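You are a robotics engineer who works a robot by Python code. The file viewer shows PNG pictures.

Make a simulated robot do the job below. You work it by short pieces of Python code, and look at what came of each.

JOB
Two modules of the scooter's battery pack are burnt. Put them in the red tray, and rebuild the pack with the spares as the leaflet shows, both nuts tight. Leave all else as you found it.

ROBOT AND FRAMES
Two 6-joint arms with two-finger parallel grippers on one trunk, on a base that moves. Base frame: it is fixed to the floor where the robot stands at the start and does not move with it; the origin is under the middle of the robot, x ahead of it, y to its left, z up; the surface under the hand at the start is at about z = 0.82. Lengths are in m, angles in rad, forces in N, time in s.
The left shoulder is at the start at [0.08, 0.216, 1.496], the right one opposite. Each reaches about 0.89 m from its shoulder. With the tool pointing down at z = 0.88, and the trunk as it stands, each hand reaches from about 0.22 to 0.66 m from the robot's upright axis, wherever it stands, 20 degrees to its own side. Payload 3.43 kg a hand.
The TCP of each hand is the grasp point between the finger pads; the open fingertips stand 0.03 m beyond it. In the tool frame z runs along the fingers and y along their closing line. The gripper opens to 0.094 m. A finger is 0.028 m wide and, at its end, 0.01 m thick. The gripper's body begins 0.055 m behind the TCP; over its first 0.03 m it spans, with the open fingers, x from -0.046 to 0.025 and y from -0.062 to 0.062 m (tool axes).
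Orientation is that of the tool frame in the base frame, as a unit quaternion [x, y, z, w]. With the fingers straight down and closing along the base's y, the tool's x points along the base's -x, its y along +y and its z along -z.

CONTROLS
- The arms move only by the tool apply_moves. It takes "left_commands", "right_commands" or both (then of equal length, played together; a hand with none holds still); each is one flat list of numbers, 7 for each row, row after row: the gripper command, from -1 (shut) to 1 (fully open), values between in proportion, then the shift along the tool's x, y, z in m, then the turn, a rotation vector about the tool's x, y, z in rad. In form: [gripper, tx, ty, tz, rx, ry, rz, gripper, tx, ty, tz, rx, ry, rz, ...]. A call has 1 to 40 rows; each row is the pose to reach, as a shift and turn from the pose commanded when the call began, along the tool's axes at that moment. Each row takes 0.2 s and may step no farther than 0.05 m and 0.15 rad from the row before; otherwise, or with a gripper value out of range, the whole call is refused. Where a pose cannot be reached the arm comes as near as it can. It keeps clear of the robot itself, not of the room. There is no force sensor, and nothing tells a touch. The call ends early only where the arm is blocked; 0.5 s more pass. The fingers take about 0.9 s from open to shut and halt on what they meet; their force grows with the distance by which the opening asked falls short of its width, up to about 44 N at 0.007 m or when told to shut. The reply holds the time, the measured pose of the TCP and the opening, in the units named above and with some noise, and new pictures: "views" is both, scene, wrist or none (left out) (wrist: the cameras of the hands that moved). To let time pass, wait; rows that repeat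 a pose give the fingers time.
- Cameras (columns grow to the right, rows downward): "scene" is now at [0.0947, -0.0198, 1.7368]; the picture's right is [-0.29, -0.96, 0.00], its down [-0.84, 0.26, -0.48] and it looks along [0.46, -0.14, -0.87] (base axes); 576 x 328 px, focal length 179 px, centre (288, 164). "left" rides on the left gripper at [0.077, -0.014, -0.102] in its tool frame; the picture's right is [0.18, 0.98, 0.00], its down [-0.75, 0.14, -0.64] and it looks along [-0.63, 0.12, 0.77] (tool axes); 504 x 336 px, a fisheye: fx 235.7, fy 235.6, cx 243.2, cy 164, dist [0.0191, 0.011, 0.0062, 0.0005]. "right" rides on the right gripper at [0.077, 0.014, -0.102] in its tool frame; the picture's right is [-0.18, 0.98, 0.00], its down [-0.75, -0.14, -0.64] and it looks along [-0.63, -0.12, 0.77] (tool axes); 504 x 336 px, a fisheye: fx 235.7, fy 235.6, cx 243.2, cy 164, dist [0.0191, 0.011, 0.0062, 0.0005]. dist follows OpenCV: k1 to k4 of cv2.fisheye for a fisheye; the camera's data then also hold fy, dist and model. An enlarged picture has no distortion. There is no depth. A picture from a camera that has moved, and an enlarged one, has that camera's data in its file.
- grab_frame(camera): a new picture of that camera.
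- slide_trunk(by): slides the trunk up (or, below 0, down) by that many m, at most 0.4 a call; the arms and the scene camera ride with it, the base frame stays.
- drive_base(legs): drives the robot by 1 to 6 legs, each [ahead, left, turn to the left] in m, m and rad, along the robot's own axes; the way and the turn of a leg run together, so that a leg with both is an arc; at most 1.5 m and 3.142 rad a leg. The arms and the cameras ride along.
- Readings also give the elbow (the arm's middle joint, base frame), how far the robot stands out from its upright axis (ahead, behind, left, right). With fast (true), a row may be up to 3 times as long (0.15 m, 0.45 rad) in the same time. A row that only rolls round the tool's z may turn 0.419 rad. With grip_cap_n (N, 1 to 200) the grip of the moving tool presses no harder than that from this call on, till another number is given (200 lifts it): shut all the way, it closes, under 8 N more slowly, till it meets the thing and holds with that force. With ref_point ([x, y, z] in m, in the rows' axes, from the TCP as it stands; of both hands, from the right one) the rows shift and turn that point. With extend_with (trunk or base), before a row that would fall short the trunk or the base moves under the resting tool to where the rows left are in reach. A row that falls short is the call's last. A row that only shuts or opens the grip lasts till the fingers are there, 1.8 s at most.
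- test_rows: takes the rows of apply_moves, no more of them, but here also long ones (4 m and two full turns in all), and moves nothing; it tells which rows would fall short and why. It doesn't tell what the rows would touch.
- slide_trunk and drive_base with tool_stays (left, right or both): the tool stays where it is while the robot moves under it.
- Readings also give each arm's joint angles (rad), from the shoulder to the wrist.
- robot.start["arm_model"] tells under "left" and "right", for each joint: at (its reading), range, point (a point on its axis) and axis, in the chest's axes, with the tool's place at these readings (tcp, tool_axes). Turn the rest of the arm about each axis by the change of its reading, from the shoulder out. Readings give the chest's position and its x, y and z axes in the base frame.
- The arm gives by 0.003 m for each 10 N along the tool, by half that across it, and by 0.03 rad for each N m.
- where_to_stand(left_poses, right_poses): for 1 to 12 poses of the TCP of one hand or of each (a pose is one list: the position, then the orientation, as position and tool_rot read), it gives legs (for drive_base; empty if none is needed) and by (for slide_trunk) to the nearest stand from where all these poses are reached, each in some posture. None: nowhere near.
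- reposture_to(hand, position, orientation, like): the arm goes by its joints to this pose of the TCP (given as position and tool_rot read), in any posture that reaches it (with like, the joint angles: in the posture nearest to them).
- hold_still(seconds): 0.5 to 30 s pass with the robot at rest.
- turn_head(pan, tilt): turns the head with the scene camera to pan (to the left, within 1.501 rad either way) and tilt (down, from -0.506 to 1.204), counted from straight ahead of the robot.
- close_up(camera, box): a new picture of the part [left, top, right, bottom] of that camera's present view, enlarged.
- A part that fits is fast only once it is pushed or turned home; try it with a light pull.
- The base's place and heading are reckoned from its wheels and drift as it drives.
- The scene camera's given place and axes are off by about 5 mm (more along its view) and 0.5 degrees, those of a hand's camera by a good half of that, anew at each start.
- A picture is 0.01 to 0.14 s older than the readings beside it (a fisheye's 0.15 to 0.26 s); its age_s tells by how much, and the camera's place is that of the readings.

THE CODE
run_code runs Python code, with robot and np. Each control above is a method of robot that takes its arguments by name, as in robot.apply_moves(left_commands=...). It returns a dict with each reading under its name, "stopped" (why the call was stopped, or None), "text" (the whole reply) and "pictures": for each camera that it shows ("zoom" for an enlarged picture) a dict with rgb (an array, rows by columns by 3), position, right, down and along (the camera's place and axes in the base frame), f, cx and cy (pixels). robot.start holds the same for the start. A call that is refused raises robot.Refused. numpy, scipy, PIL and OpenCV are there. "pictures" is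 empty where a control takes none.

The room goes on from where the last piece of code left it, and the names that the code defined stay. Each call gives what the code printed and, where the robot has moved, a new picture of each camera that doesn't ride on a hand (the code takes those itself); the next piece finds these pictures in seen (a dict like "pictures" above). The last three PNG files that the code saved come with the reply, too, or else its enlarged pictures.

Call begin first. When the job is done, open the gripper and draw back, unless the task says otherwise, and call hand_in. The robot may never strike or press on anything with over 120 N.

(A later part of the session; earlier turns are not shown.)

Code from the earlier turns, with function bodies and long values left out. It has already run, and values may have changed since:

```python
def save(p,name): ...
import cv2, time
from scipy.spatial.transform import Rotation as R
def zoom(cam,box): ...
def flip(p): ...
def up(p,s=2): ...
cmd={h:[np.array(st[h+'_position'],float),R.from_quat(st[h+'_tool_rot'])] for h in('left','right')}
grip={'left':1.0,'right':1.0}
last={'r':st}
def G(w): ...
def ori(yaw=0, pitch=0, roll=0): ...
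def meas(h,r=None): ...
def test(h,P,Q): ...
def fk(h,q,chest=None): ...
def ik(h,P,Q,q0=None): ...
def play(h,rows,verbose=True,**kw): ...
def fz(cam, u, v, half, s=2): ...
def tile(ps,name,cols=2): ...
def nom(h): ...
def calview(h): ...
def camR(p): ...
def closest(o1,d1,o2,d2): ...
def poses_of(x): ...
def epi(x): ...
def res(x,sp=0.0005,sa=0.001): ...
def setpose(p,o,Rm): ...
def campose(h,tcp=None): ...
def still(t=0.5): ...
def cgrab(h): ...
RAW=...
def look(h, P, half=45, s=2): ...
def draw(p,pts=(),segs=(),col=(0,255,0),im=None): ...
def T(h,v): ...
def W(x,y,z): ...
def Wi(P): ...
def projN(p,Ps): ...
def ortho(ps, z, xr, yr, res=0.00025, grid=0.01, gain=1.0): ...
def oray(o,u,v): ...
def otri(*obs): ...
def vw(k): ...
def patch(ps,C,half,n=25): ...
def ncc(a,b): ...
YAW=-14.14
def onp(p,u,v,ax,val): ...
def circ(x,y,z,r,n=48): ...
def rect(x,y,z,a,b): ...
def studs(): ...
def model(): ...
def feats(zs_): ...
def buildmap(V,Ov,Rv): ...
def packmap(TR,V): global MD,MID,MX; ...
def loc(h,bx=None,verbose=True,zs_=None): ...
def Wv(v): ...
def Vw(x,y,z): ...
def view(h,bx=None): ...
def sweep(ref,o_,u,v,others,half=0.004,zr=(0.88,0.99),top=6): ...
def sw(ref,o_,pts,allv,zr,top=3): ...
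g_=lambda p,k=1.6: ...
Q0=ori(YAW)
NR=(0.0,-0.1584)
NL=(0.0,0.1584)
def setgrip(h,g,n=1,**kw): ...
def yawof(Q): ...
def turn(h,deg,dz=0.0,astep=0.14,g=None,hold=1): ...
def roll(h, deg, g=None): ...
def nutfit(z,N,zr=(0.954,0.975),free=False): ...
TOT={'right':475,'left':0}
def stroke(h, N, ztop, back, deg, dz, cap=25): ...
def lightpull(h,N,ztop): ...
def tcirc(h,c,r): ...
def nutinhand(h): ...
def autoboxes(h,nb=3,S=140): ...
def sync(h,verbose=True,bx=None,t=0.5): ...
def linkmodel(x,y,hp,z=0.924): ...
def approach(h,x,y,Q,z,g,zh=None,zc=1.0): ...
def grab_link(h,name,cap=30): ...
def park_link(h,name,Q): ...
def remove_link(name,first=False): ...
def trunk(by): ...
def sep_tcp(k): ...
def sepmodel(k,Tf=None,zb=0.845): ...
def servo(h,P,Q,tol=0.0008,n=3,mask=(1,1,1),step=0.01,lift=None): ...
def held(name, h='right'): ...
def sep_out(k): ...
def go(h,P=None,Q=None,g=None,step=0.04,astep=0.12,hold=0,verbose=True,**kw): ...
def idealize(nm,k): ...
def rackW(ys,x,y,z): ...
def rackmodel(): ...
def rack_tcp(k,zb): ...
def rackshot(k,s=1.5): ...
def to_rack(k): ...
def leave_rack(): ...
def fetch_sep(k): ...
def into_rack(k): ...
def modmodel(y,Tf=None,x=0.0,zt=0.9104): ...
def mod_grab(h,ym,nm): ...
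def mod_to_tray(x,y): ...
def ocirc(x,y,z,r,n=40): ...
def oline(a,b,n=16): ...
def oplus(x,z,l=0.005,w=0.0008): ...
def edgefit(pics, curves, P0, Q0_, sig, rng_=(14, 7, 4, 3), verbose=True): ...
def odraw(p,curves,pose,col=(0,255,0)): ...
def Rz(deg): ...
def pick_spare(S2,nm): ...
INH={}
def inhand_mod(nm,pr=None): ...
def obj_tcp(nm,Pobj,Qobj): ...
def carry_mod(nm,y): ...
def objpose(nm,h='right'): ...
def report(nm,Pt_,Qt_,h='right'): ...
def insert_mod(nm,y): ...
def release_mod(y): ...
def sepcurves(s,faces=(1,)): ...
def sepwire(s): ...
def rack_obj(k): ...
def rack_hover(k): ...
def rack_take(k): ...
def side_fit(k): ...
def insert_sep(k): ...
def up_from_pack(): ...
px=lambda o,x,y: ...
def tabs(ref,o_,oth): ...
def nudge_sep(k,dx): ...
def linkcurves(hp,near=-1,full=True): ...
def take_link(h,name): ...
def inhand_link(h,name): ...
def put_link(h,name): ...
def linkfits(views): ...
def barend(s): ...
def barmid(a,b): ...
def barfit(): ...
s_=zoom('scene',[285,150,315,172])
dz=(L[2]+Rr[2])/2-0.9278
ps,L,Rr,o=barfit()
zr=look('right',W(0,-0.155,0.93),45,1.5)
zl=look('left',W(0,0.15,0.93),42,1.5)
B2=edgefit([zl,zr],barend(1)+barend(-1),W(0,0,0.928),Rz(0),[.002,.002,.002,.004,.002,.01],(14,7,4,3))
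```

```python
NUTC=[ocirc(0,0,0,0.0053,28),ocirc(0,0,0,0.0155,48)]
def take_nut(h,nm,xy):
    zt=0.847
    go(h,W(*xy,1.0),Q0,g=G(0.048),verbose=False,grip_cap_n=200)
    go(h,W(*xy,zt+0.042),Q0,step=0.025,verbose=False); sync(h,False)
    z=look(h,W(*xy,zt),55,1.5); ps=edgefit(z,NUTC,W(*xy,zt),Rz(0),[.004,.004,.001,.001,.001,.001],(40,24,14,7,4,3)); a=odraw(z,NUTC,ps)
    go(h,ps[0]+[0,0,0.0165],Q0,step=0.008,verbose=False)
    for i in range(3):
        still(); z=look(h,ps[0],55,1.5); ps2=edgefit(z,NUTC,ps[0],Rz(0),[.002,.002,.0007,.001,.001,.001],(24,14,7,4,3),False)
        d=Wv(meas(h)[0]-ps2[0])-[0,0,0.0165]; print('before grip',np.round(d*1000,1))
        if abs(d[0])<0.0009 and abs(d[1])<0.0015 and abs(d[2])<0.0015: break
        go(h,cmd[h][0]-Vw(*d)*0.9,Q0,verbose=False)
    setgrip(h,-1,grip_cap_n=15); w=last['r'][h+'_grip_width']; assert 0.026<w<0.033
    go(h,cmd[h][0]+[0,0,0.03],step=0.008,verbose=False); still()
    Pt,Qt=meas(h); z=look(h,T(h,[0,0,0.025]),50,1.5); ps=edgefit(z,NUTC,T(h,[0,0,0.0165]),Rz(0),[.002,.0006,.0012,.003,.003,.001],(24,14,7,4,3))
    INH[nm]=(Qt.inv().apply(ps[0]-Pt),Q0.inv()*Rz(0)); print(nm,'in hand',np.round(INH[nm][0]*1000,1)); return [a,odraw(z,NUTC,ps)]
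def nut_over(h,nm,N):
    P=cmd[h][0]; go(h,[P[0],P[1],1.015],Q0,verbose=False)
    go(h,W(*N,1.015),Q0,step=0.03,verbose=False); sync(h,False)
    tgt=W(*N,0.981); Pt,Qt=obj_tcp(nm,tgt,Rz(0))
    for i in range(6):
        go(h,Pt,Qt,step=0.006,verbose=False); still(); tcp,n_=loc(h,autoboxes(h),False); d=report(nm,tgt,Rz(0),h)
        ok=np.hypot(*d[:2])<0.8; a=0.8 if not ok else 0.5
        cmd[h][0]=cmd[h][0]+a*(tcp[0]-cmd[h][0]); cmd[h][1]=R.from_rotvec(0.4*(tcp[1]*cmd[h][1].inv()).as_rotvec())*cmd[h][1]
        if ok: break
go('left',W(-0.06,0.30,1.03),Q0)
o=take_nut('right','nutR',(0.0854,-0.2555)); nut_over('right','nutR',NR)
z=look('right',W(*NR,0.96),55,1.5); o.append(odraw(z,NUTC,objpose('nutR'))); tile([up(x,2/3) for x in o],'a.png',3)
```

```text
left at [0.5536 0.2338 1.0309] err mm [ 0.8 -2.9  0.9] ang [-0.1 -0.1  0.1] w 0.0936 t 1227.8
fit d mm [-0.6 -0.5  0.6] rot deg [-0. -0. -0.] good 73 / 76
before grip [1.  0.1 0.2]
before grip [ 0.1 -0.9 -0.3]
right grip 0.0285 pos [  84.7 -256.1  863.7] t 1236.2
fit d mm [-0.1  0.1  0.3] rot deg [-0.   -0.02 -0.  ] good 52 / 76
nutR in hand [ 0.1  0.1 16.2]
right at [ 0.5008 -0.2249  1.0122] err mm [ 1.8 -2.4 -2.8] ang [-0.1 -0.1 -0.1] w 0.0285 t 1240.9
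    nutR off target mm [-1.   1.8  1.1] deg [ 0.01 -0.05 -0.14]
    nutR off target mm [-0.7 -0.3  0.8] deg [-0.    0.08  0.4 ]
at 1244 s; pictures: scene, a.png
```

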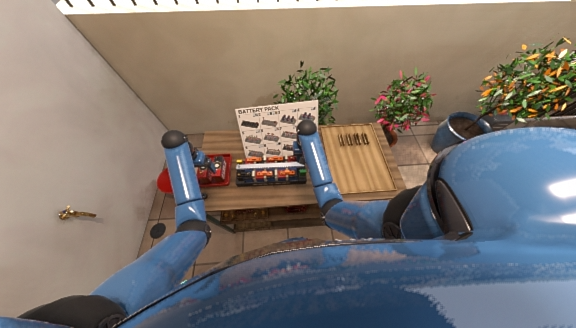

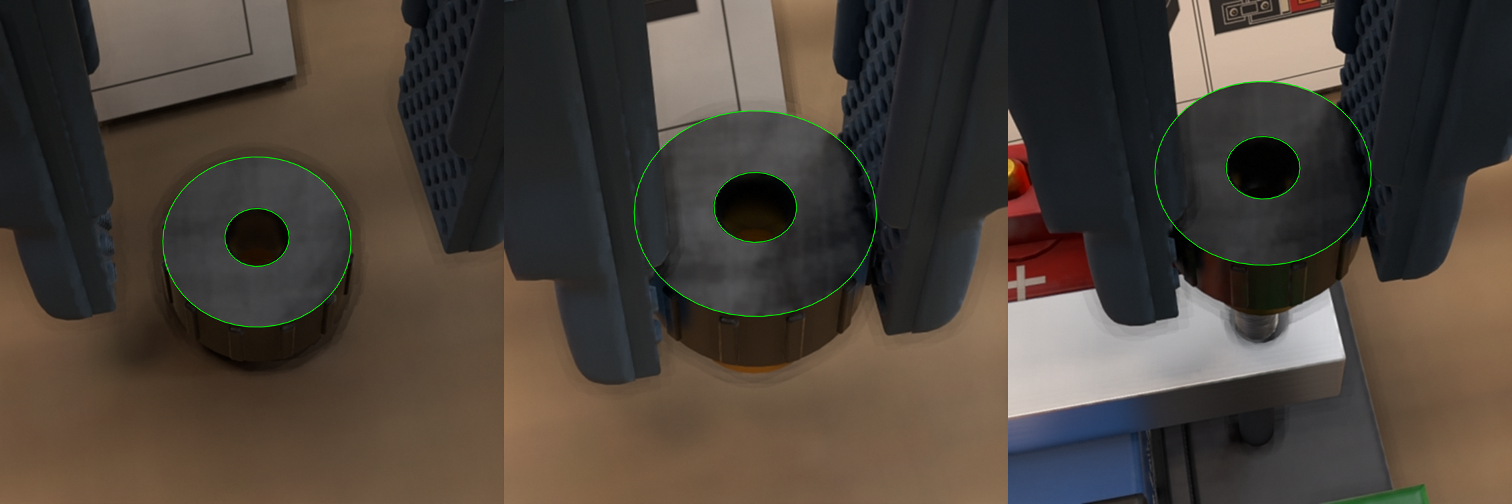

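```python
def nut_start(h,nm,N,deg):
    for zt_ in(0.968,0.9598):
        Pt,Qt=obj_tcp(nm,W(*N,zt_),Rz(0)); go(h,Pt,Qt,step=0.002,verbose=False); still(); tcp,n_=loc(h,autoboxes(h),False); d=report(nm,W(*N,zt_),Rz(0),h)
        z=look(h,W(*N,0.955),55,1.5); b=nutfit(z,N,(0.954,0.985)); print('nut top',round(b[1]*1000,1))
        assert b[1]<zt_+0.0035
        if zt_>0.965: cmd[h][0]=cmd[h][0]+0.5*(tcp[0]-cmd[h][0])
    turn(h,-deg,-deg/360*0.00125); TOT[h]=-deg
    setgrip(h,G(0.048),grip_cap_n=200); roll(h,deg); sync(h)
    z=look(h,W(*N,0.95),55,1.5); b=nutfit(z,N); print('TOTAL',TOT[h],'nut top',round(b[1]*1000,1))
    return draw(z,segs=[circ(*N,b[1],r) for r in(0.0053,0.0155)]),b[1]
a,zt=nut_start('right','nutR',NR,135)
b,zt=stroke('right',NR,zt,165,-305,-0.0016,cap=20)
tile([a,b],'a.png')
```

```text
nutR off target mm [ 0.2  1.1 -0.6] deg [-0.07  0.04 -0.12]
nut top 967.6
    nutR off target mm [-0.1  0.5  2.4] deg [-0.09  0.06 -0.1 ]
nut top 961.6
right turned -135 pos [   0.5 -157.8  977.4] cmd [   0.1 -158.5  975.5] lag deg [-0.2 -0.3  0.2] q6 2.585 w 0.0285
right grip 0.0481 pos [  -1.5 -157.9  974.4] t 1252.2
right turned 135 pos [   0.2 -157.2  976.1] cmd [   0.1 -158.5  975.5] lag deg [ 0.1 -0.2  0.4] q6 0.225 w 0.0481
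loc right inl 395 / 443 pack 14 pos [  -0.1 -157.9  975.6] vis-read [ 0.  -0.7 -0.3] vis-cmd [-0.3  0.6  0.1] rot-cmd [ 0.9 -1.5  4.2] sd [0.2 0.2 0.3]
TOTAL -135 nut top 961.4
right turned 165 pos [  -0.2 -157.3  976.2] cmd [  -0.1 -157.9  975.6] lag deg [-0.1  0.2 -0.2] q6 -2.648 w 0.0481
right grip 0.0298 pos [  -0.1 -159.1  977.9] t 1259.3
right turned -305 pos [   0.7 -158.9  976.8] cmd [  -0.  -158.4  976.6] lag deg [-0.  -0.  -0.3] q6 2.674 w 0.0297
right grip 0.0481 pos [  -0.  -159.3  976. ] t 1268.4
right turned 140 pos [   0.7 -159.9  976.5] cmd [  -0.  -158.4  976.6] lag deg [-0.  -0.   0.2] q6 0.22 w 0.0481
loc right inl 290 / 335 pack 12 pos [   0.1 -159.2  975.9] vis-read [-0.9  0.7 -0.6] vis-cmd [ 0.1 -0.8 -0.7] rot-cmd [1.5 0.5 0.9] sd [0.2 0.2 0.3]
TOTAL -440 nut top 959.6 (np.float32(49.311707), np.float64(0.9595999999999993), np.float64(0.00025))
at 1271 s; pictures: scene, a.png
```

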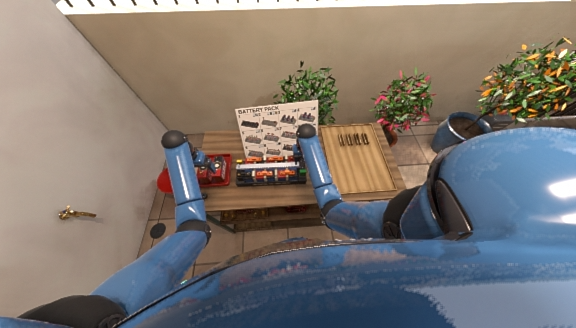

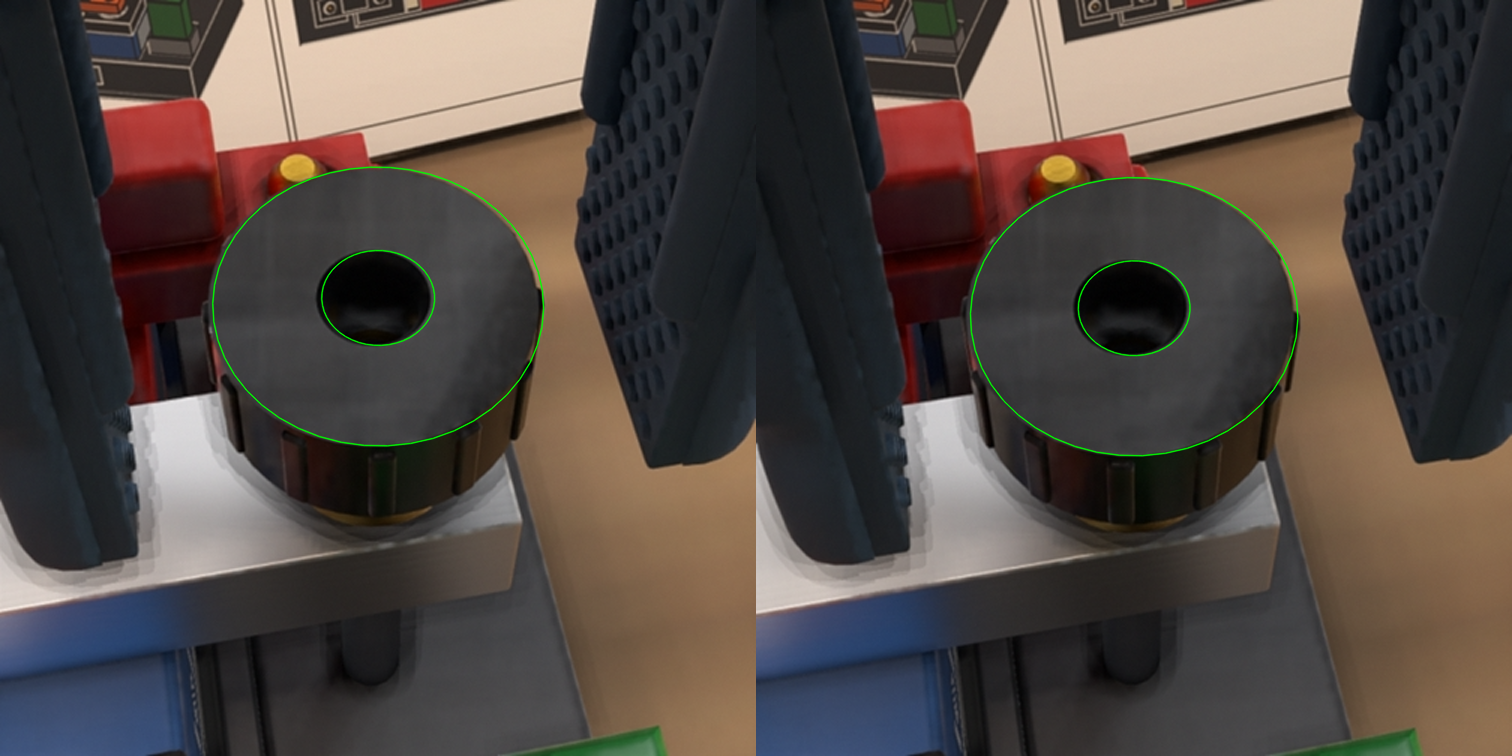

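```python
for i in range(2): b,zt=stroke('right',NR,zt,165,-305,-0.0013,cap=20)
ztR=zt
go('right',W(*NR,1.02),Q0,step=0.015); go('right',W(-0.02,-0.24,1.02),Q0)
o=take_nut('left','nutL',(-0.1165,0.3485)); nut_over('left','nutL',NL)
z=look('left',W(*NL,0.96),55,1.5); o.append(odraw(z,NUTC,objpose('nutL','left'))); tile([up(x,2/3) for x in o],'a.png',3)
```

```text
right turned 165 pos [  -0.1 -159.3  977.3] cmd [   0.1 -159.2  975.9] lag deg [-0.   0.1  0. ] q6 -2.655 w 0.0481
right grip 0.0301 pos [   0.4 -157.2  975.8] t 1275.5
right turned -305 pos [  -0.9 -158.3  975.3] cmd [  -0.  -158.4  975.1] lag deg [-0.4  0.1 -0.3] q6 2.676 w 0.0301
right grip 0.048 pos [   0.2 -156.7  975.1] t 1284.9
right turned 140 pos [  -1.2 -157.7  976.1] cmd [  -0.  -158.4  975.1] lag deg [-0.1 -0.  -0.2] q6 0.229 w 0.048
loc right inl 292 / 334 pack 10 pos [   0.4 -158.   975.5] vis-read [ 0.4 -0.2  0.3] vis-cmd [0.4 0.4 0.4] rot-cmd [-3.1 -0.7 -4.9] sd [0.2 0.2 0.3]
TOTAL -745 nut top 958.4 (np.float32(49.114212), np.float64(0.9583999999999995), np.float64(0.0005))
right turned 165 pos [   0.3 -155.8  975.2] cmd [   0.4 -158.   975.5] lag deg [ 0.  -0.1  0.5] q6 -2.651 w 0.048
right grip 0.0293 pos [   0.2 -158.7  975.4] t 1292.1
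right turned -305 pos [   2.1 -156.9  974.8] cmd [  -0.  -158.4  973.9] lag deg [ 0.1 -0.   0.1] q6 2.674 w 0.0281
right grip 0.048 pos [  -2.2 -158.6  973.8] t 1301.3
right turned 140 pos [  -0.5 -158.1  972.4] cmd [  -0.  -158.4  973.9] lag deg [0.2 0.2 0.3] q6 0.227 w 0.048
loc right inl 287 / 332 pack 12 pos [  -0.4 -158.4  974. ] vis-read [ 0.  -0.3  1.6] vis-cmd [-0.4  0.   0.1] rot-cmd [3.2 2.  1.1] sd [0.2 0.2 0.3]
TOTAL -1050 nut top 958.0 (np.float32(48.881554), np.float64(0.9579999999999995), np.float64(0.00025))
right at [ 0.499 -0.223  1.021] err mm [-0.  -0.5  1. ] ang [-0.3  0.   0. ] w 0.048 t 1304.8
right at [ 0.4611 -0.2951  1.0199] err mm [ 1.4  1.6 -0.1] ang [-0.2 -0.1 -0.1] w 0.048 t 1305.8
left at [0.5104 0.2951 0.8923] err mm [ 0.5 -2.4  3.3] ang [-0.1  0.1 -0.5] w 0.0474 t 1308.6
fit d mm [0.  0.7 0.6] rot deg [-0.  0.  0.] good 66 / 76
before grip [ 0.6  0.1 -2.2]
before grip [-0.   0.9  0.6]
left grip 0.029 pos [-115.4  350.5  865.5] t 1314.0
fit d mm [0.5 0.  0.4] rot deg [-0.02  0.04 -0.  ] good 45 / 76
nutL in hand [-0.5  0.  16.1]
    nutL off target mm [-0.1 -0.1 -0.8] deg [ 0.13 -0.14  0.09]
at 1321 s; pictures: scene, a.png
```

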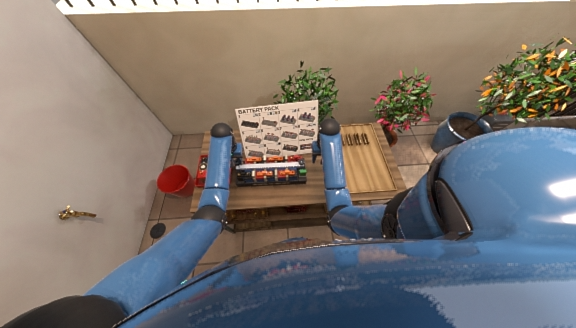

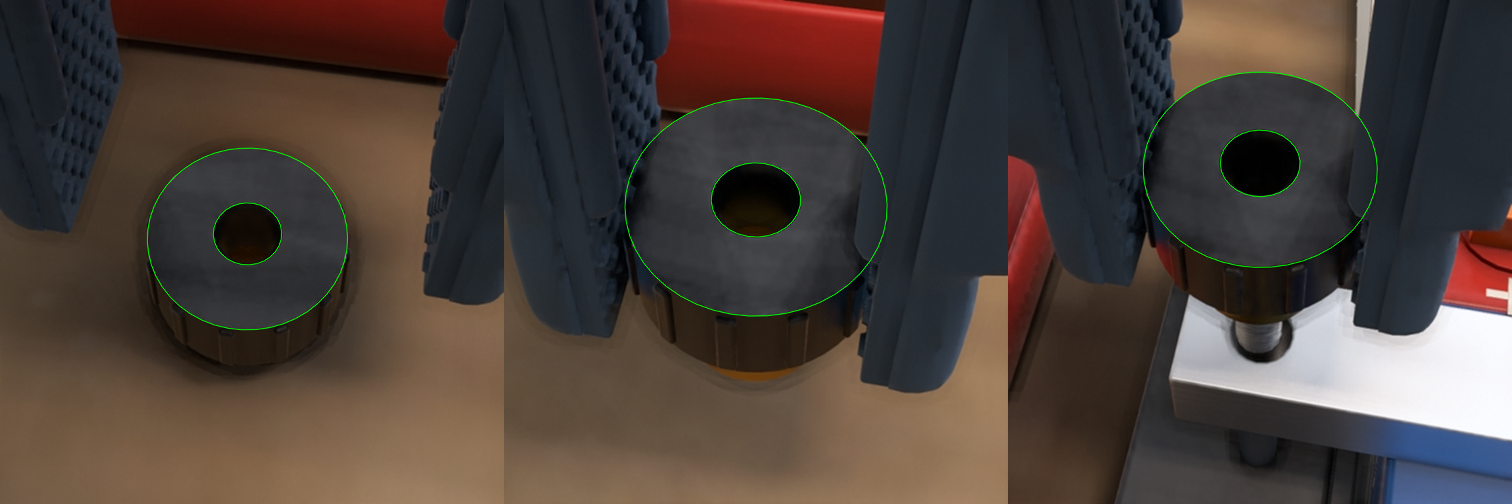

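```python
a,zt=nut_start('left','nutL',NL,150)
for i in range(3): b,zt=stroke('left',NL,zt,155,-310,-0.0014,cap=20)
ztL=zt; tile([a,b],'a.png')
```

```text
nutL off target mm [ 0.8 -0.4 -0.7] deg [0.1  0.01 0.08]
nut top 968.4
    nutL off target mm [ 0.2 -0.1  1.8] deg [ 0.14 -0.07  0.15]
nut top 961.6
left turned -150 pos [  0.2 158.7 977.7] cmd [ -0.5 158.4 975.4] lag deg [-0.1 -0.2  0.2] q6 -2.602 w 0.0281
left grip 0.0481 pos [ -1.7 157.8 977. ] t 1330.5
left turned 150 pos [ -1.7 157.6 975.6] cmd [ -0.5 158.4 975.4] lag deg [ 0.1 -0.   0. ] q6 0.014 w 0.0481
loc left inl 454 / 522 pack 11 pos [ -0.8 158.7 974.7] vis-read [ 0.7  1.2 -0.6] vis-cmd [-0.3  0.3 -0.7] rot-cmd [ 2.2 -0.1  0.7] sd [0.2 0.1 0.3]
TOTAL -150 nut top 960.8
left turned 155 pos [ -0.6 159.4 975.6] cmd [ -0.8 158.7 974.7] lag deg [-0.1  0.   0.1] q6 2.721 w 0.0481
left grip 0.0298 pos [ -1.1 158.1 978.4] t 1337.2
left turned -310 pos [ -0.8 158.  978.5] cmd [  0.  158.4 976.2] lag deg [-0.2 -0.1 -0.3] q6 -2.697 w 0.0298
left grip 0.0477 pos [ -1.7 157.3 977.9] t 1346.4
left turned 155 pos [ -1.  158.6 978.2] cmd [  0.  158.4 976.2] lag deg [ 0.2 -0.  -0. ] q6 0.016 w 0.0477
loc left inl 333 / 373 pack 11 pos [  0.4 158.4 976.9] vis-read [ 1.2 -0.2 -0.9] vis-cmd [0.4 0.  0.7] rot-cmd [ 2.2  1.1 -0.8] sd [0.2 0.1 0.3]
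TOTAL -460 nut top 960.0 (np.float32(48.471764), np.float64(0.9599999999999993), np.float64(0.0))
left turned 155 pos [  0.5 157.6 976.4] cmd [  0.4 158.4 976.9] lag deg [-0.3  0.2  0.1] q6 2.717 w 0.0477
left grip 0.0298 pos [ -0.8 157.9 976.3] t 1353.4
left turned -310 pos [ -0.6 157.7 975.8] cmd [  0.  158.4 975.4] lag deg [-0.5 -0.   0.1] q6 -2.695 w 0.0298
left grip 0.0482 pos [ -1.1 158.3 976.2] t 1362.9
left turned 155 pos [ -1.3 157.6 975.3] cmd [  0.  158.4 975.4] lag deg [-0.2  0.1  0.4] q6 0.017 w 0.0482
loc left inl 515 / 587 pack 6 pos [ -0.2 158.8 975.3] vis-read [0.8 1.  0.3] vis-cmd [-0.2  0.4 -0.1] rot-cmd [-5.6  0.1  3.8] sd [0.2 0.1 0.3]
TOTAL -770 nut top 959.0 (np.float32(48.40776), np.float64(0.9589999999999994), np.float64(0.0))
left turned 155 pos [ -1.5 157.  975.3] cmd [ -0.2 158.8 975.3] lag deg [-0.   0.1 -0.2] q6 2.719 w 0.0482
left grip 0.0301 pos [ -1.1 157.7 975.4] t 1369.8
left turned -310 pos [ -0.7 158.3 974.8] cmd [  0.  158.4 974.4] lag deg [ 0.2 -0.1 -0.2] q6 -2.693 w 0.0301
left grip 0.048 pos [  0.6 157.6 976.9] t 1379.0
left turned 155 pos [ -0.1 157.4 974.6] cmd [  0.  158.4 974.4] lag deg [ 0.3 -0.1  0. ] q6 0.017 w 0.048
loc left inl 295 / 340 pack 10 pos [  0.4 157.8 973.8] vis-read [ 0.6  0.4 -0.8] vis-cmd [ 0.4 -0.6 -0.6] rot-cmd [ 5.1 -0.3 -2.4] sd [0.2 0.1 0.4]
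TOTAL -1080 nut top 958.0 (np.float32(48.095673), np.float64(0.9579999999999995), np.float64(0.0))
at 1382 s; pictures: scene, a.png
```

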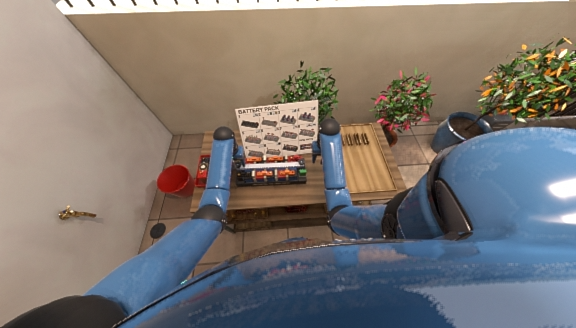

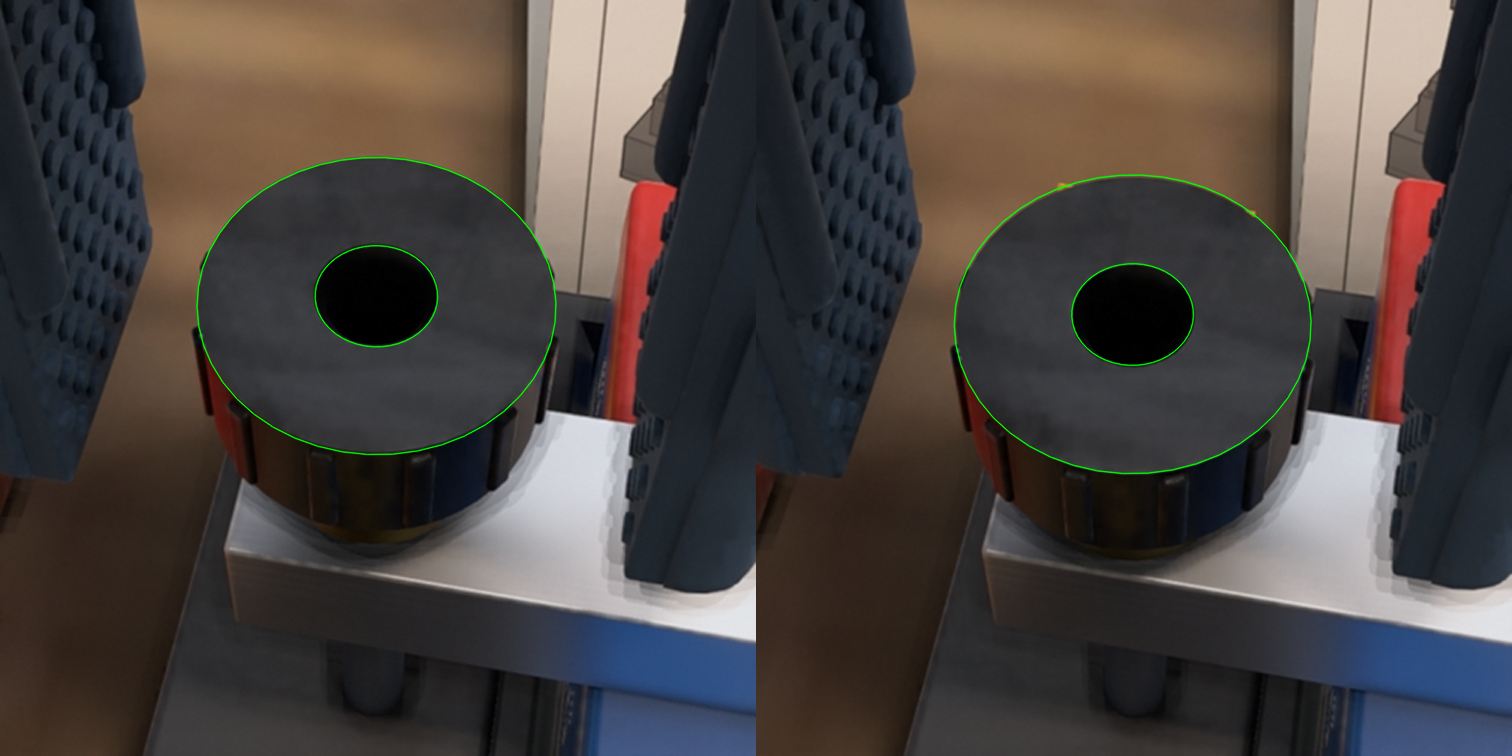

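```python
def ribstrip(h):
    p=setpose(RAW[h],*campose(h)); z=look(h,T(h,[0.008,0,0.024]),42,1.0)
    an=np.radians(np.linspace(-60,60,480)); zz=np.linspace(0.013,0.031,40); A,Z=np.meshgrid(an,zz); Pt,Qt=meas(h)
    Ps=Pt+Qt.apply(np.stack([0.0158*np.cos(A),-0.0158*np.sin(A),Z],-1).reshape(-1,3)).reshape(40,480,3); u,v=projN(z,Ps)
    s=cv2.remap(z['rgb'],u.astype(np.float32),v.astype(np.float32),cv2.INTER_CUBIC); s=np.clip(255*(s/np.percentile(s,97))**0.7,0,255).astype(np.uint8); return s
def tighten(h,N,ztop,back,steps,cap):
    if grip[h]<G(0.045): setgrip(h,G(0.048))
    if back: roll(h,back)
    go(h,W(*N,ztop+0.0165),cmd[h][1],verbose=False); setgrip(h,-1,grip_cap_n=cap); still()
    strips=[ribstrip(h)]; lab=['0']; tot=0
    for d in steps:
        P,Q=cmd[h]; n_=int(np.ceil(abs(np.radians(d))/0.09))
        rows=[(P+[0,0,-d/360*0.001*i/n_],Q*R.from_euler('z',d*i/n_,degrees=True),-1) for i in range(1,n_+1)]
        play(h,rows,False); still(); tot+=d; TOT[h]-=d
        lag=np.degrees((meas(h)[1]*cmd[h][1].inv()).as_rotvec()[2]); strips.append(ribstrip(h)); lab.append('%d lag %.1f'%(TOT[h],lag)); print(TOT[h],'lag',round(lag,2),'w',last['r'][h+'_grip_width'])
    im=np.vstack([np.hstack([s,np.zeros((40,130,3),np.uint8)]) for s in strips])
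    for i,l in enumerate(lab): cv2.putText(im,l,(484,40*i+24),0,0.45,(255,255,255),1)
    for x in(120,240,360): im[:,x]=(0,255,0)
    return dict(rgb=cv2.resize(im,None,fx=1.5,fy=1.5)),tot
def finish_stroke(h,N,undo):
    setgrip(h,G(0.048),grip_cap_n=200)
    if undo: roll(h,undo)
    sync(h); z=look(h,W(*N,0.95),55,1.5); b=nutfit(z,N); print('TOTAL',TOT[h],'nut top',round(b[1]*1000,1)); return draw(z,segs=[circ(*N,b[1],r) for r in(0.0053,0.0155)]),b[1]
s_,tot=tighten('left',NL,0.9575,155,[100,50,40,40,40,40],20); save(s_,'a.png')
a,ztL=finish_stroke('left',NL,tot-155)
```

```text
left turned 155 pos [  0.1 158.4 974.7] cmd [  0.4 157.8 973.8] lag deg [-0.2  0.1  0.3] q6 2.721 w 0.048
left grip 0.0303 pos [  0.3 158.6 975.8] t 1385.8
-1180 lag -0.07 w 0.0303
-1230 lag -0.1 w 0.0303
-1270 lag 0.15 w 0.0298
-1310 lag -0.28 w 0.0298
-1350 lag -0.0 w 0.0298
-1390 lag -0.14 w 0.0298
left grip 0.0482 pos [ -0.2 157.4 975.7] t 1405.2
left turned 155 pos [ -0.4 159.5 973.7] cmd [  0.  158.4 973.1] lag deg [-0.2  0.2  0.1] q6 0.014 w 0.0482
loc left inl 509 / 570 pack 11 pos [  0.  159.1 972.3] vis-read [ 0.7  0.9 -2.2] vis-cmd [ 0.   0.7 -0.8] rot-cmd [-5.3  1.8 -0.9] sd [0.2 0.1 0.3]
TOTAL -1390 nut top 956.4
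at 1408 s; pictures: scene, a.png
```

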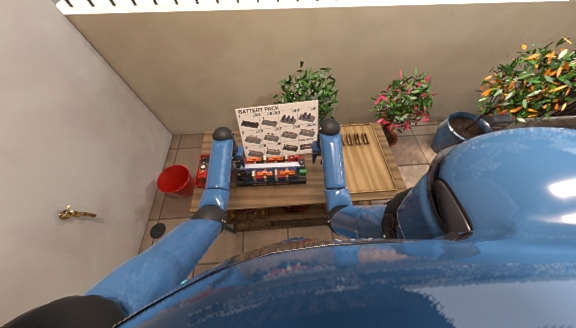

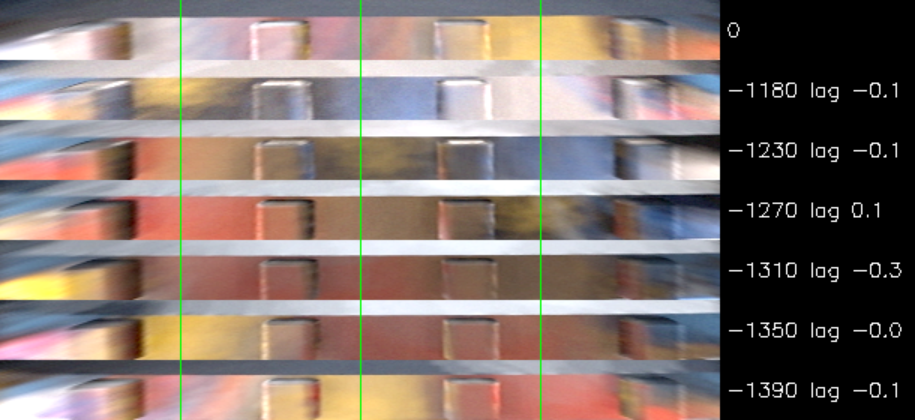

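```python
s_,tot=tighten('left',NL,0.9563,100,[20]*8,20); save(s_,'a.png')
```

```text
left turned 100 pos [ -0.2 158.6 974.6] cmd [  0.  159.1 972.3] lag deg [-0.1  0.   0.4] q6 1.759 w 0.0482
left grip 0.0282 pos [ -0.8 158.1 975. ] t 1411.6
-1410 lag -0.11 w 0.028
-1430 lag 0.18 w 0.028
-1450 lag 0.14 w 0.0281
-1470 lag 0.09 w 0.0281
-1490 lag 0.35 w 0.0281
-1510 lag 0.16 w 0.0281
-1530 lag -0.03 w 0.0281
-1550 lag 0.13 w 0.0281
at 1425 s; pictures: scene, a.png
```

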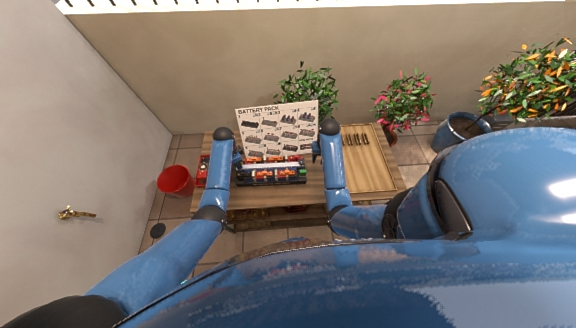

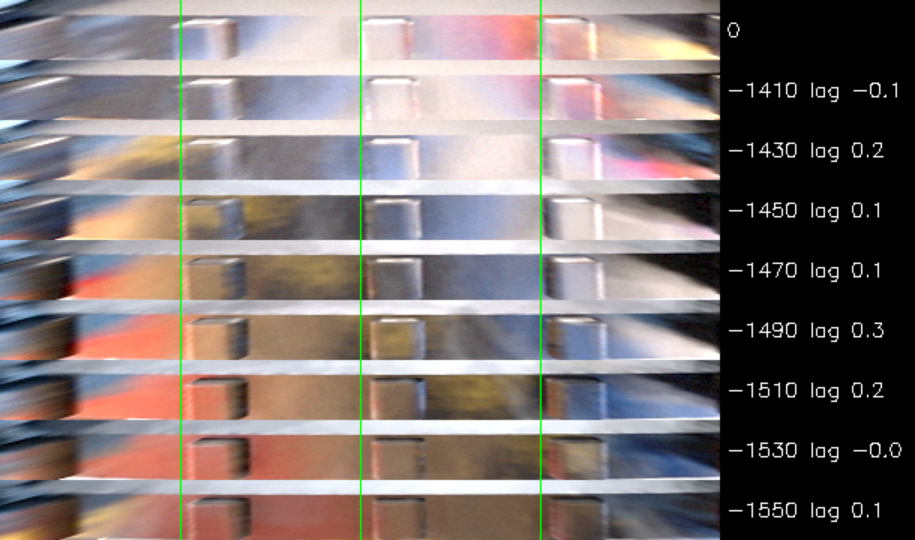

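```python
def more(h,steps):
    strips=[ribstrip(h)]; lab=['0']; tot=0
    for d in steps:
        P,Q=cmd[h]; n_=int(np.ceil(abs(np.radians(d))/0.07))
        rows=[(P,Q*R.from_euler('z',d*i/n_,degrees=True),-1) for i in range(1,n_+1)]
        play(h,rows,False); still(); tot+=d; TOT[h]-=d
        lag=np.degrees((meas(h)[1]*cmd[h][1].inv()).as_rotvec()[2]); strips.append(ribstrip(h)); lab.append('%d lag %.1f'%(TOT[h],lag)); print(TOT[h],'lag',round(lag,2),'w',last['r'][h+'_grip_width'],'q6',last['r'][h+'_joint angles'][6])
    im=np.vstack([np.hstack([s,np.zeros((40,130,3),np.uint8)]) for s in strips])
    for i,l in enumerate(lab): cv2.putText(im,l,(484,40*i+24),0,0.45,(255,255,255),1)
    for x in(120,240,360): im[:,x]=(0,255,0)
    return dict(rgb=cv2.resize(im,None,fx=1.5,fy=1.5)),tot
s_,t2=more('left',[13]*7); save(s_,'a.png'); tot+=t2
```

```text
-1563 lag 0.37 w 0.0281 q6 -1.257
-1576 lag 0.31 w 0.0281 q6 -1.482
-1589 lag 0.54 w 0.0281 q6 -1.705
-1602 lag 0.54 w 0.0281 q6 -1.93
-1615 lag 0.6 w 0.0281 q6 -2.159
-1628 lag 0.62 w 0.0281 q6 -2.386
-1641 lag 0.53 w 0.0281 q6 -2.615
at 1436 s; pictures: scene, a.png
```

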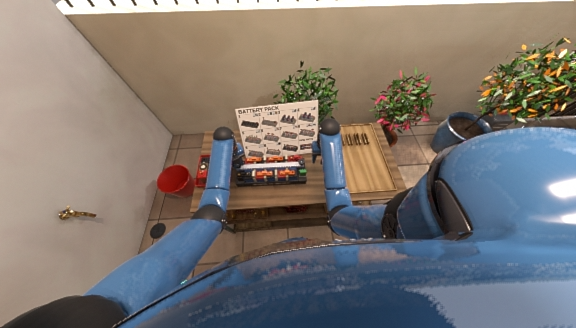

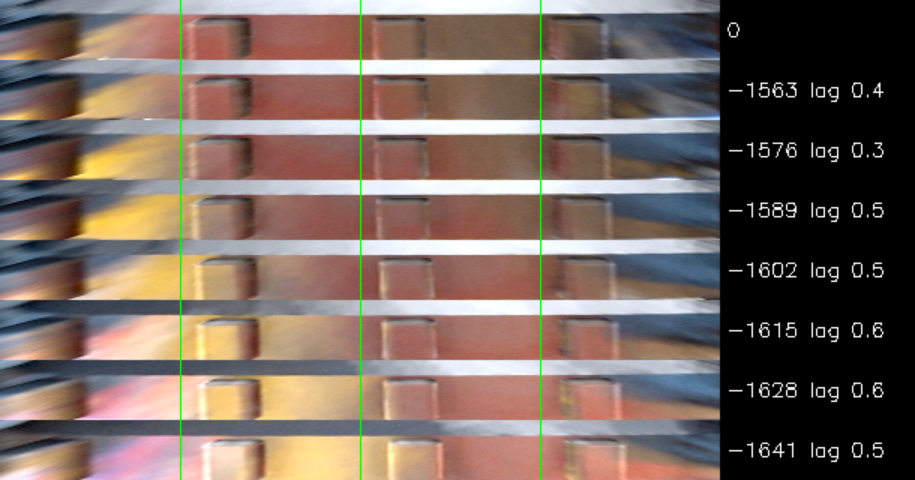

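```python
pz,ztL=finish_stroke('left',NL,151)
save(pz,'a.png')
```

```text
left grip 0.0481 pos [  0.4 155.2 973.4] t 1437.2
left turned 151 pos [ -1.6 156.4 973.6] cmd [  0.  158.4 972.4] lag deg [ 0.2 -0.3  0.2] q6 0.017 w 0.0481
loc left inl 437 / 491 pack 7 pos [ -1.3 158.2 972.8] vis-read [ 0.2  1.7 -0.8] vis-cmd [-1.3 -0.2  0.5] rot-cmd [ 3.6 -4.3 -0.3] sd [0.3 0.2 0.3]
TOTAL -1641 nut top 955.8
at 1440 s; pictures: scene, a.png
```

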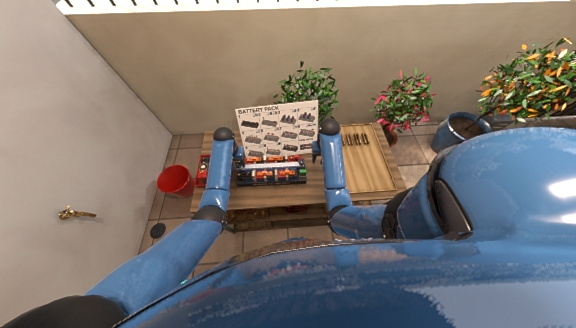

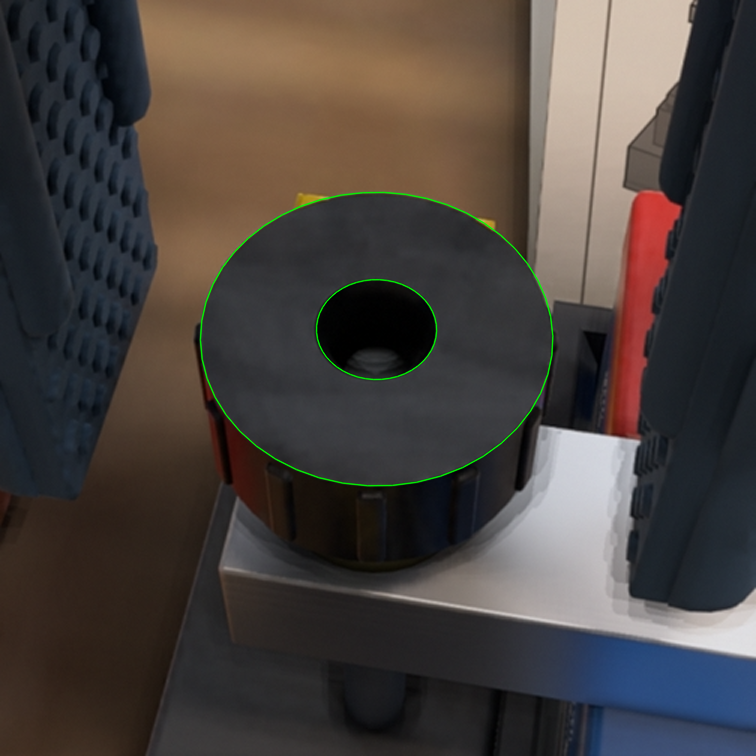

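```python
go('left',W(*NL,1.01),Q0)
go('left',W(-0.02,0.24,1.02),Q0)
go('right',W(*NR,1.01),Q0); sync('right')
go('right',W(*NR,0.995),Q0); sync('right')
z=look('right',W(*NR,0.95),55,1.5); b=nutfit(z,NR); print(b)
save(draw(z,segs=[circ(*NR,b[1],r) for r in(0.0053,0.0155)]),'a.png')
```

```text
left at [0.5764 0.0863 1.0138] err mm [-0.   1.6  3.8] ang [ 0.1 -0.1  0. ] w 0.0481 t 1440.4
left at [0.5787 0.168  1.021 ] err mm [ 1.7 -0.7  1. ] ang [ 0.1 -0.1  0. ] w 0.0481 t 1441.5
right at [ 0.4998 -0.2225  1.0117] err mm [0.8 0.  1.7] ang [-0.4  0.2  0. ] w 0.048 t 1442.6
loc right inl 599 / 674 pack 24 pos [   0.3 -159.1 1010.9] vis-read [-0.5 -0.8 -0.8] vis-cmd [ 0.3 -0.7  0.9] rot-cmd [-6.6  1.2 -0.6] sd [0.2 0.2 0.2]
right at [ 0.4996 -0.2222  0.9934] err mm [ 0.6  0.3 -1.6] ang [ 0.1  0.1 -0.1] w 0.048 t 1443.7
loc right inl 494 / 561 pack 17 pos [  -0.2 -158.   994.1] vis-read [ 0.  -1.1 -0.1] vis-cmd [-0.2  0.4 -0.9] rot-cmd [ 1.7 -0.3 -1.3] sd [0.2 0.2 0.2]
(np.float32(49.21913), np.float64(0.9581999999999995), np.float64(0.0005))
at 1444 s; pictures: scene, a.png
```

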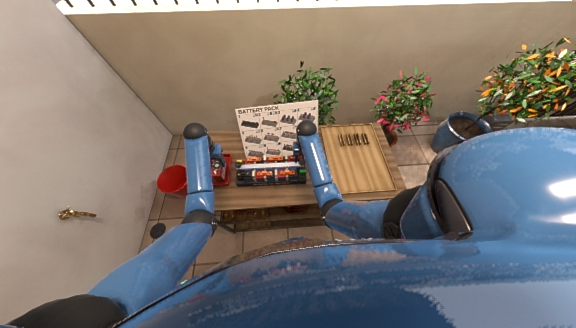

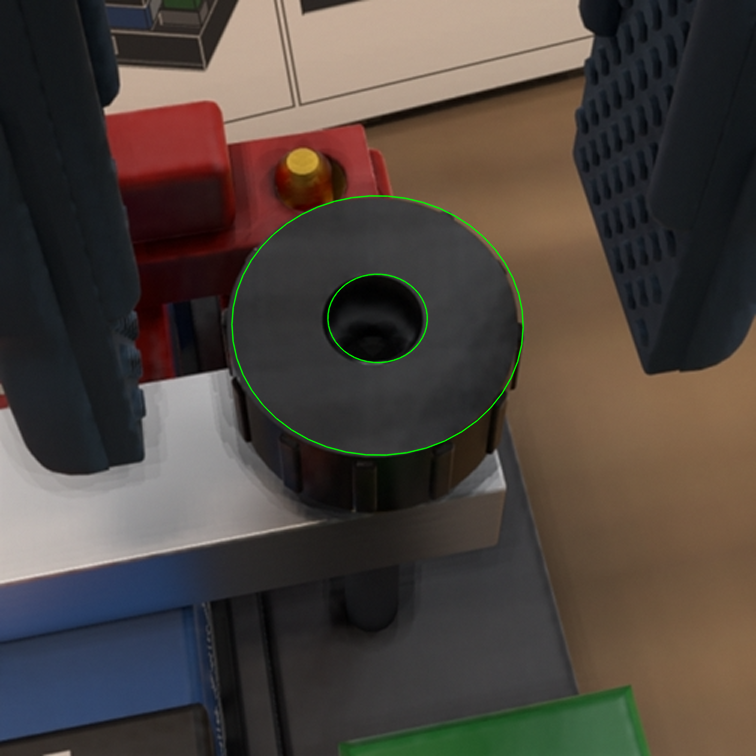

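```python
go('right',W(*NR,0.9748),Q0); sync('right')
pz,ztR=stroke('right',NR,0.958,165,-305,-0.0011,cap=20)
save(pz,'a.png')
```

```text
right at [ 0.4999 -0.225   0.9739] err mm [ 0.9 -2.5 -0.9] ang [ 0.1  0.1 -0.1] w 0.048 t 1444.8
loc right inl 295 / 343 pack 13 pos [   1.8 -158.9  974.7] vis-read [0.6 1.5 0.6] vis-cmd [ 1.8 -0.5 -0.1] rot-cmd [ 1.4  0.2 -1. ] sd [0.2 0.2 0.3]
right turned 165 pos [  -0.9 -158.4  975.1] cmd [   1.8 -158.9  974.7] lag deg [-0.  -0.2  0.4] q6 -2.653 w 0.048
right grip 0.0294 pos [  -3.8 -157.8  974.4] t 1450.1
right turned -305 pos [  -0.4 -157.8  973.3] cmd [  -0.  -158.4  973.7] lag deg [-0.3 -0.2 -0. ] q6 2.676 w 0.0281
right grip 0.0482 pos [  -2.2 -156.9  973.8] t 1459.5
right turned 140 pos [  -2.8 -156.3  973.1] cmd [  -0.  -158.4  973.7] lag deg [ 0.  -0.   0.4] q6 0.227 w 0.0482
loc right inl 416 / 474 pack 10 pos [  -1.8 -157.4  973.4] vis-read [ 1.  -1.1  0.4] vis-cmd [-1.8  1.  -0.3] rot-cmd [1.8 0.8 4.6] sd [0.2 0.2 0.2]
TOTAL -1355 nut top 956.6 (np.float32(48.995533), np.float64(0.9565999999999997), np.float64(0.00025))
at 1462 s; pictures: scene, a.png
```

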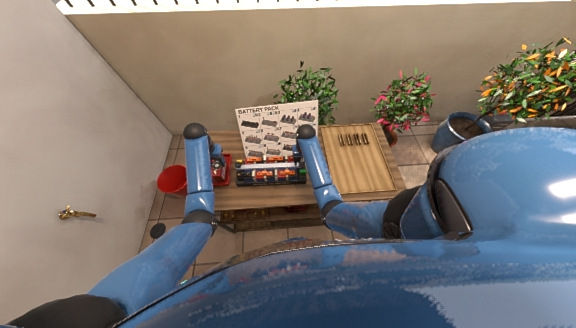

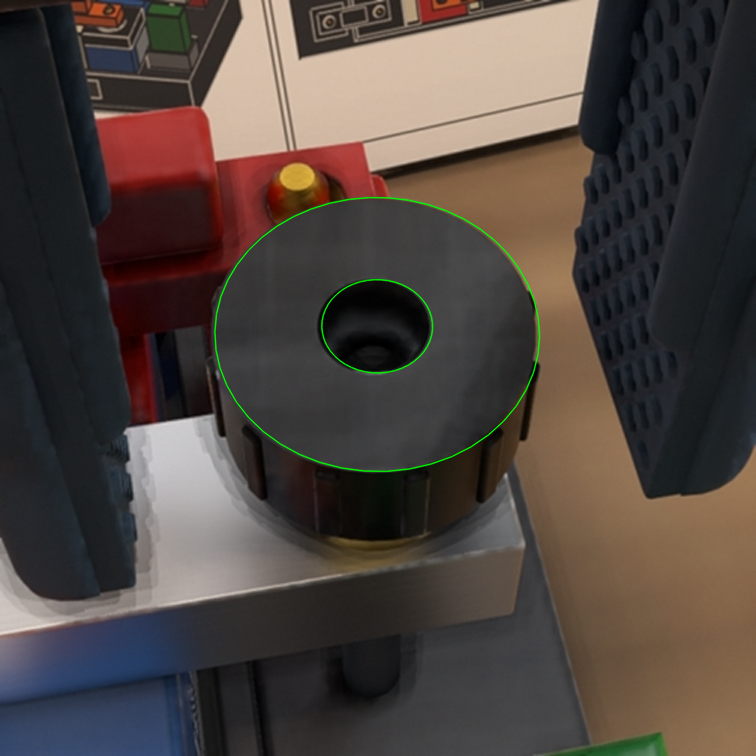

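```python
ps,tot=tighten('right',NR,0.9566,150,[20]*9,20)
save(ps,'a.png')
```

```text
right turned 150 pos [  -2.  -156.9  973.1] cmd [  -1.8 -157.4  973.4] lag deg [-0.3  0.   0. ] q6 -2.386 w 0.0482
right grip 0.0299 pos [  -0.5 -158.5  973. ] t 1466.0
-1375 lag -0.18 w 0.028
-1395 lag 0.25 w 0.028
-1415 lag 0.12 w 0.028
-1435 lag 0.14 w 0.028
-1455 lag 0.04 w 0.028
-1475 lag 0.37 w 0.0292
-1495 lag 0.03 w 0.0292
-1515 lag 0.39 w 0.0288
-1535 lag -0.12 w 0.03
at 1482 s; pictures: scene, a.png
```

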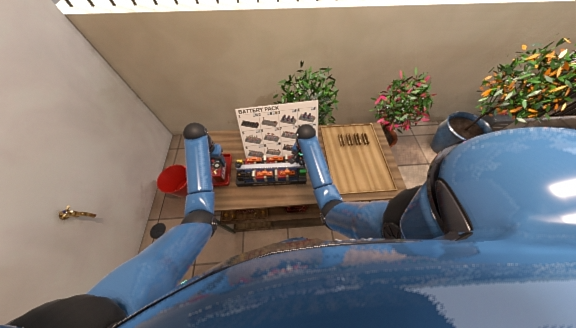

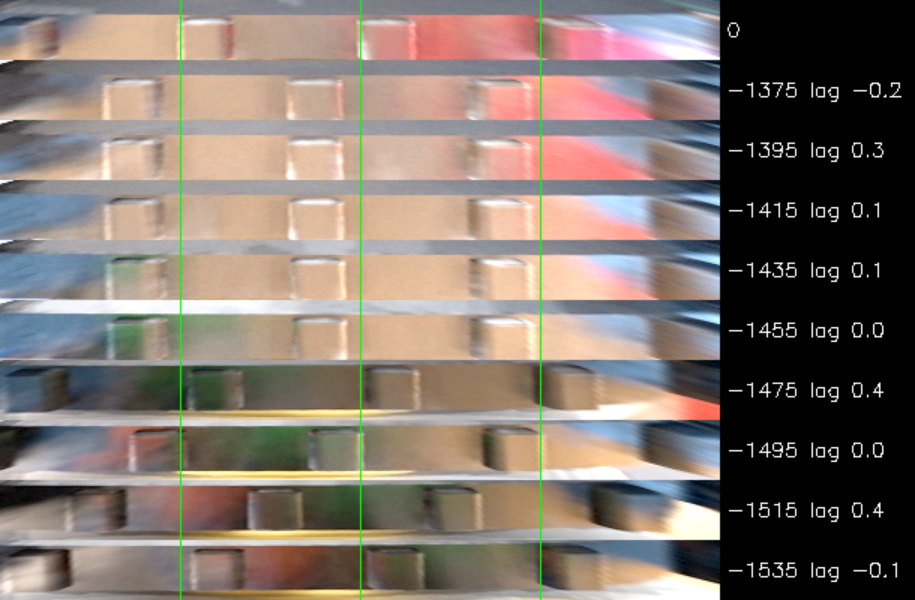

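```python
print(np.round(Wi(meas('right')[0])*1000,1), np.round(Wi(cmd['right'][0])*1000,1))
v1=view('right')
pz,ztR=finish_stroke('right',NR,30)
save(pz,'a.png'); save(v1,'b.png')
```

```text
[   0.3 -157.6  973.3] [  -0.  -158.4  972.6]
right grip 0.0479 pos [  -1.8 -159.6  973.4] t 1482.9
right turned 30 pos [  -1.3 -158.1  973.3] cmd [  -0.  -158.4  972.6] lag deg [-0.1 -0.  -0.1] q6 0.229 w 0.0479
loc right inl 443 / 498 pack 12 pos [  -0.5 -158.6  972.4] vis-read [ 0.7 -0.5 -0.8] vis-cmd [-0.5 -0.2 -0.2] rot-cmd [-1.6  0.1 -3.6] sd [0.2 0.2 0.2]
TOTAL -1535 nut top 956.8
Traceback (most recent call last):
  File "code122", line 4, in <module>
    save(pz,'a.png'); save(v1,'b.png')
                      ~~~~^^^^^^^^^^^^
  File "code1", line 3, in save
    Image.fromarray(p['rgb']).save(name)
                    ~^^^^^^^
TypeError: list indices must be integers or slices, not str
at 1484 s; pictures: scene, a.png
```

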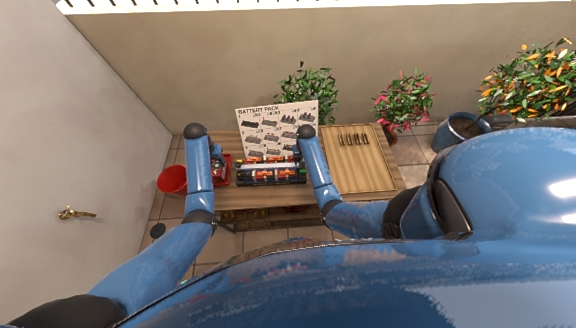

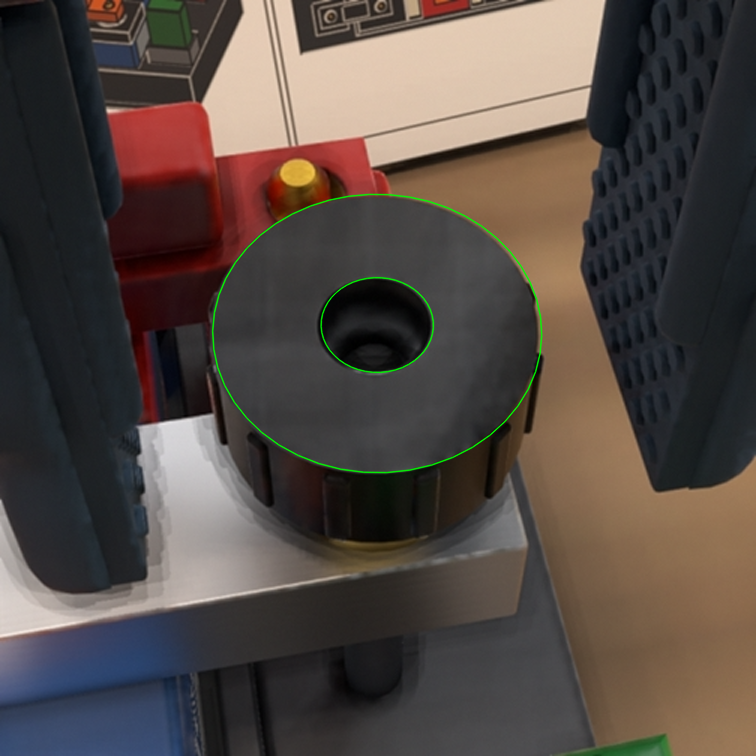

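```python
TOT['right']=-1462
ps,tot=tighten('right',NR,0.9556,50,[8]*9,35)
save(ps,'a.png')
```

```text
right turned 50 pos [  -0.3 -157.5  974.7] cmd [  -0.5 -158.6  972.4] lag deg [ 0.  -0.   0.1] q6 -0.644 w 0.0479
right grip 0.0284 pos [  -0.2 -157.9  972.2] t 1487.2
-1470 lag 1.32 w 0.0278
-1478 lag 0.75 w 0.0291
-1486 lag 0.88 w 0.0295
-1494 lag 0.49 w 0.0296
-1502 lag 0.12 w 0.0292
-1510 lag 0.07 w 0.0283
-1518 lag 1.13 w 0.0279
-1526 lag 1.31 w 0.0293
-1534 lag 0.61 w 0.0296
at 1499 s; pictures: scene, a.png
```

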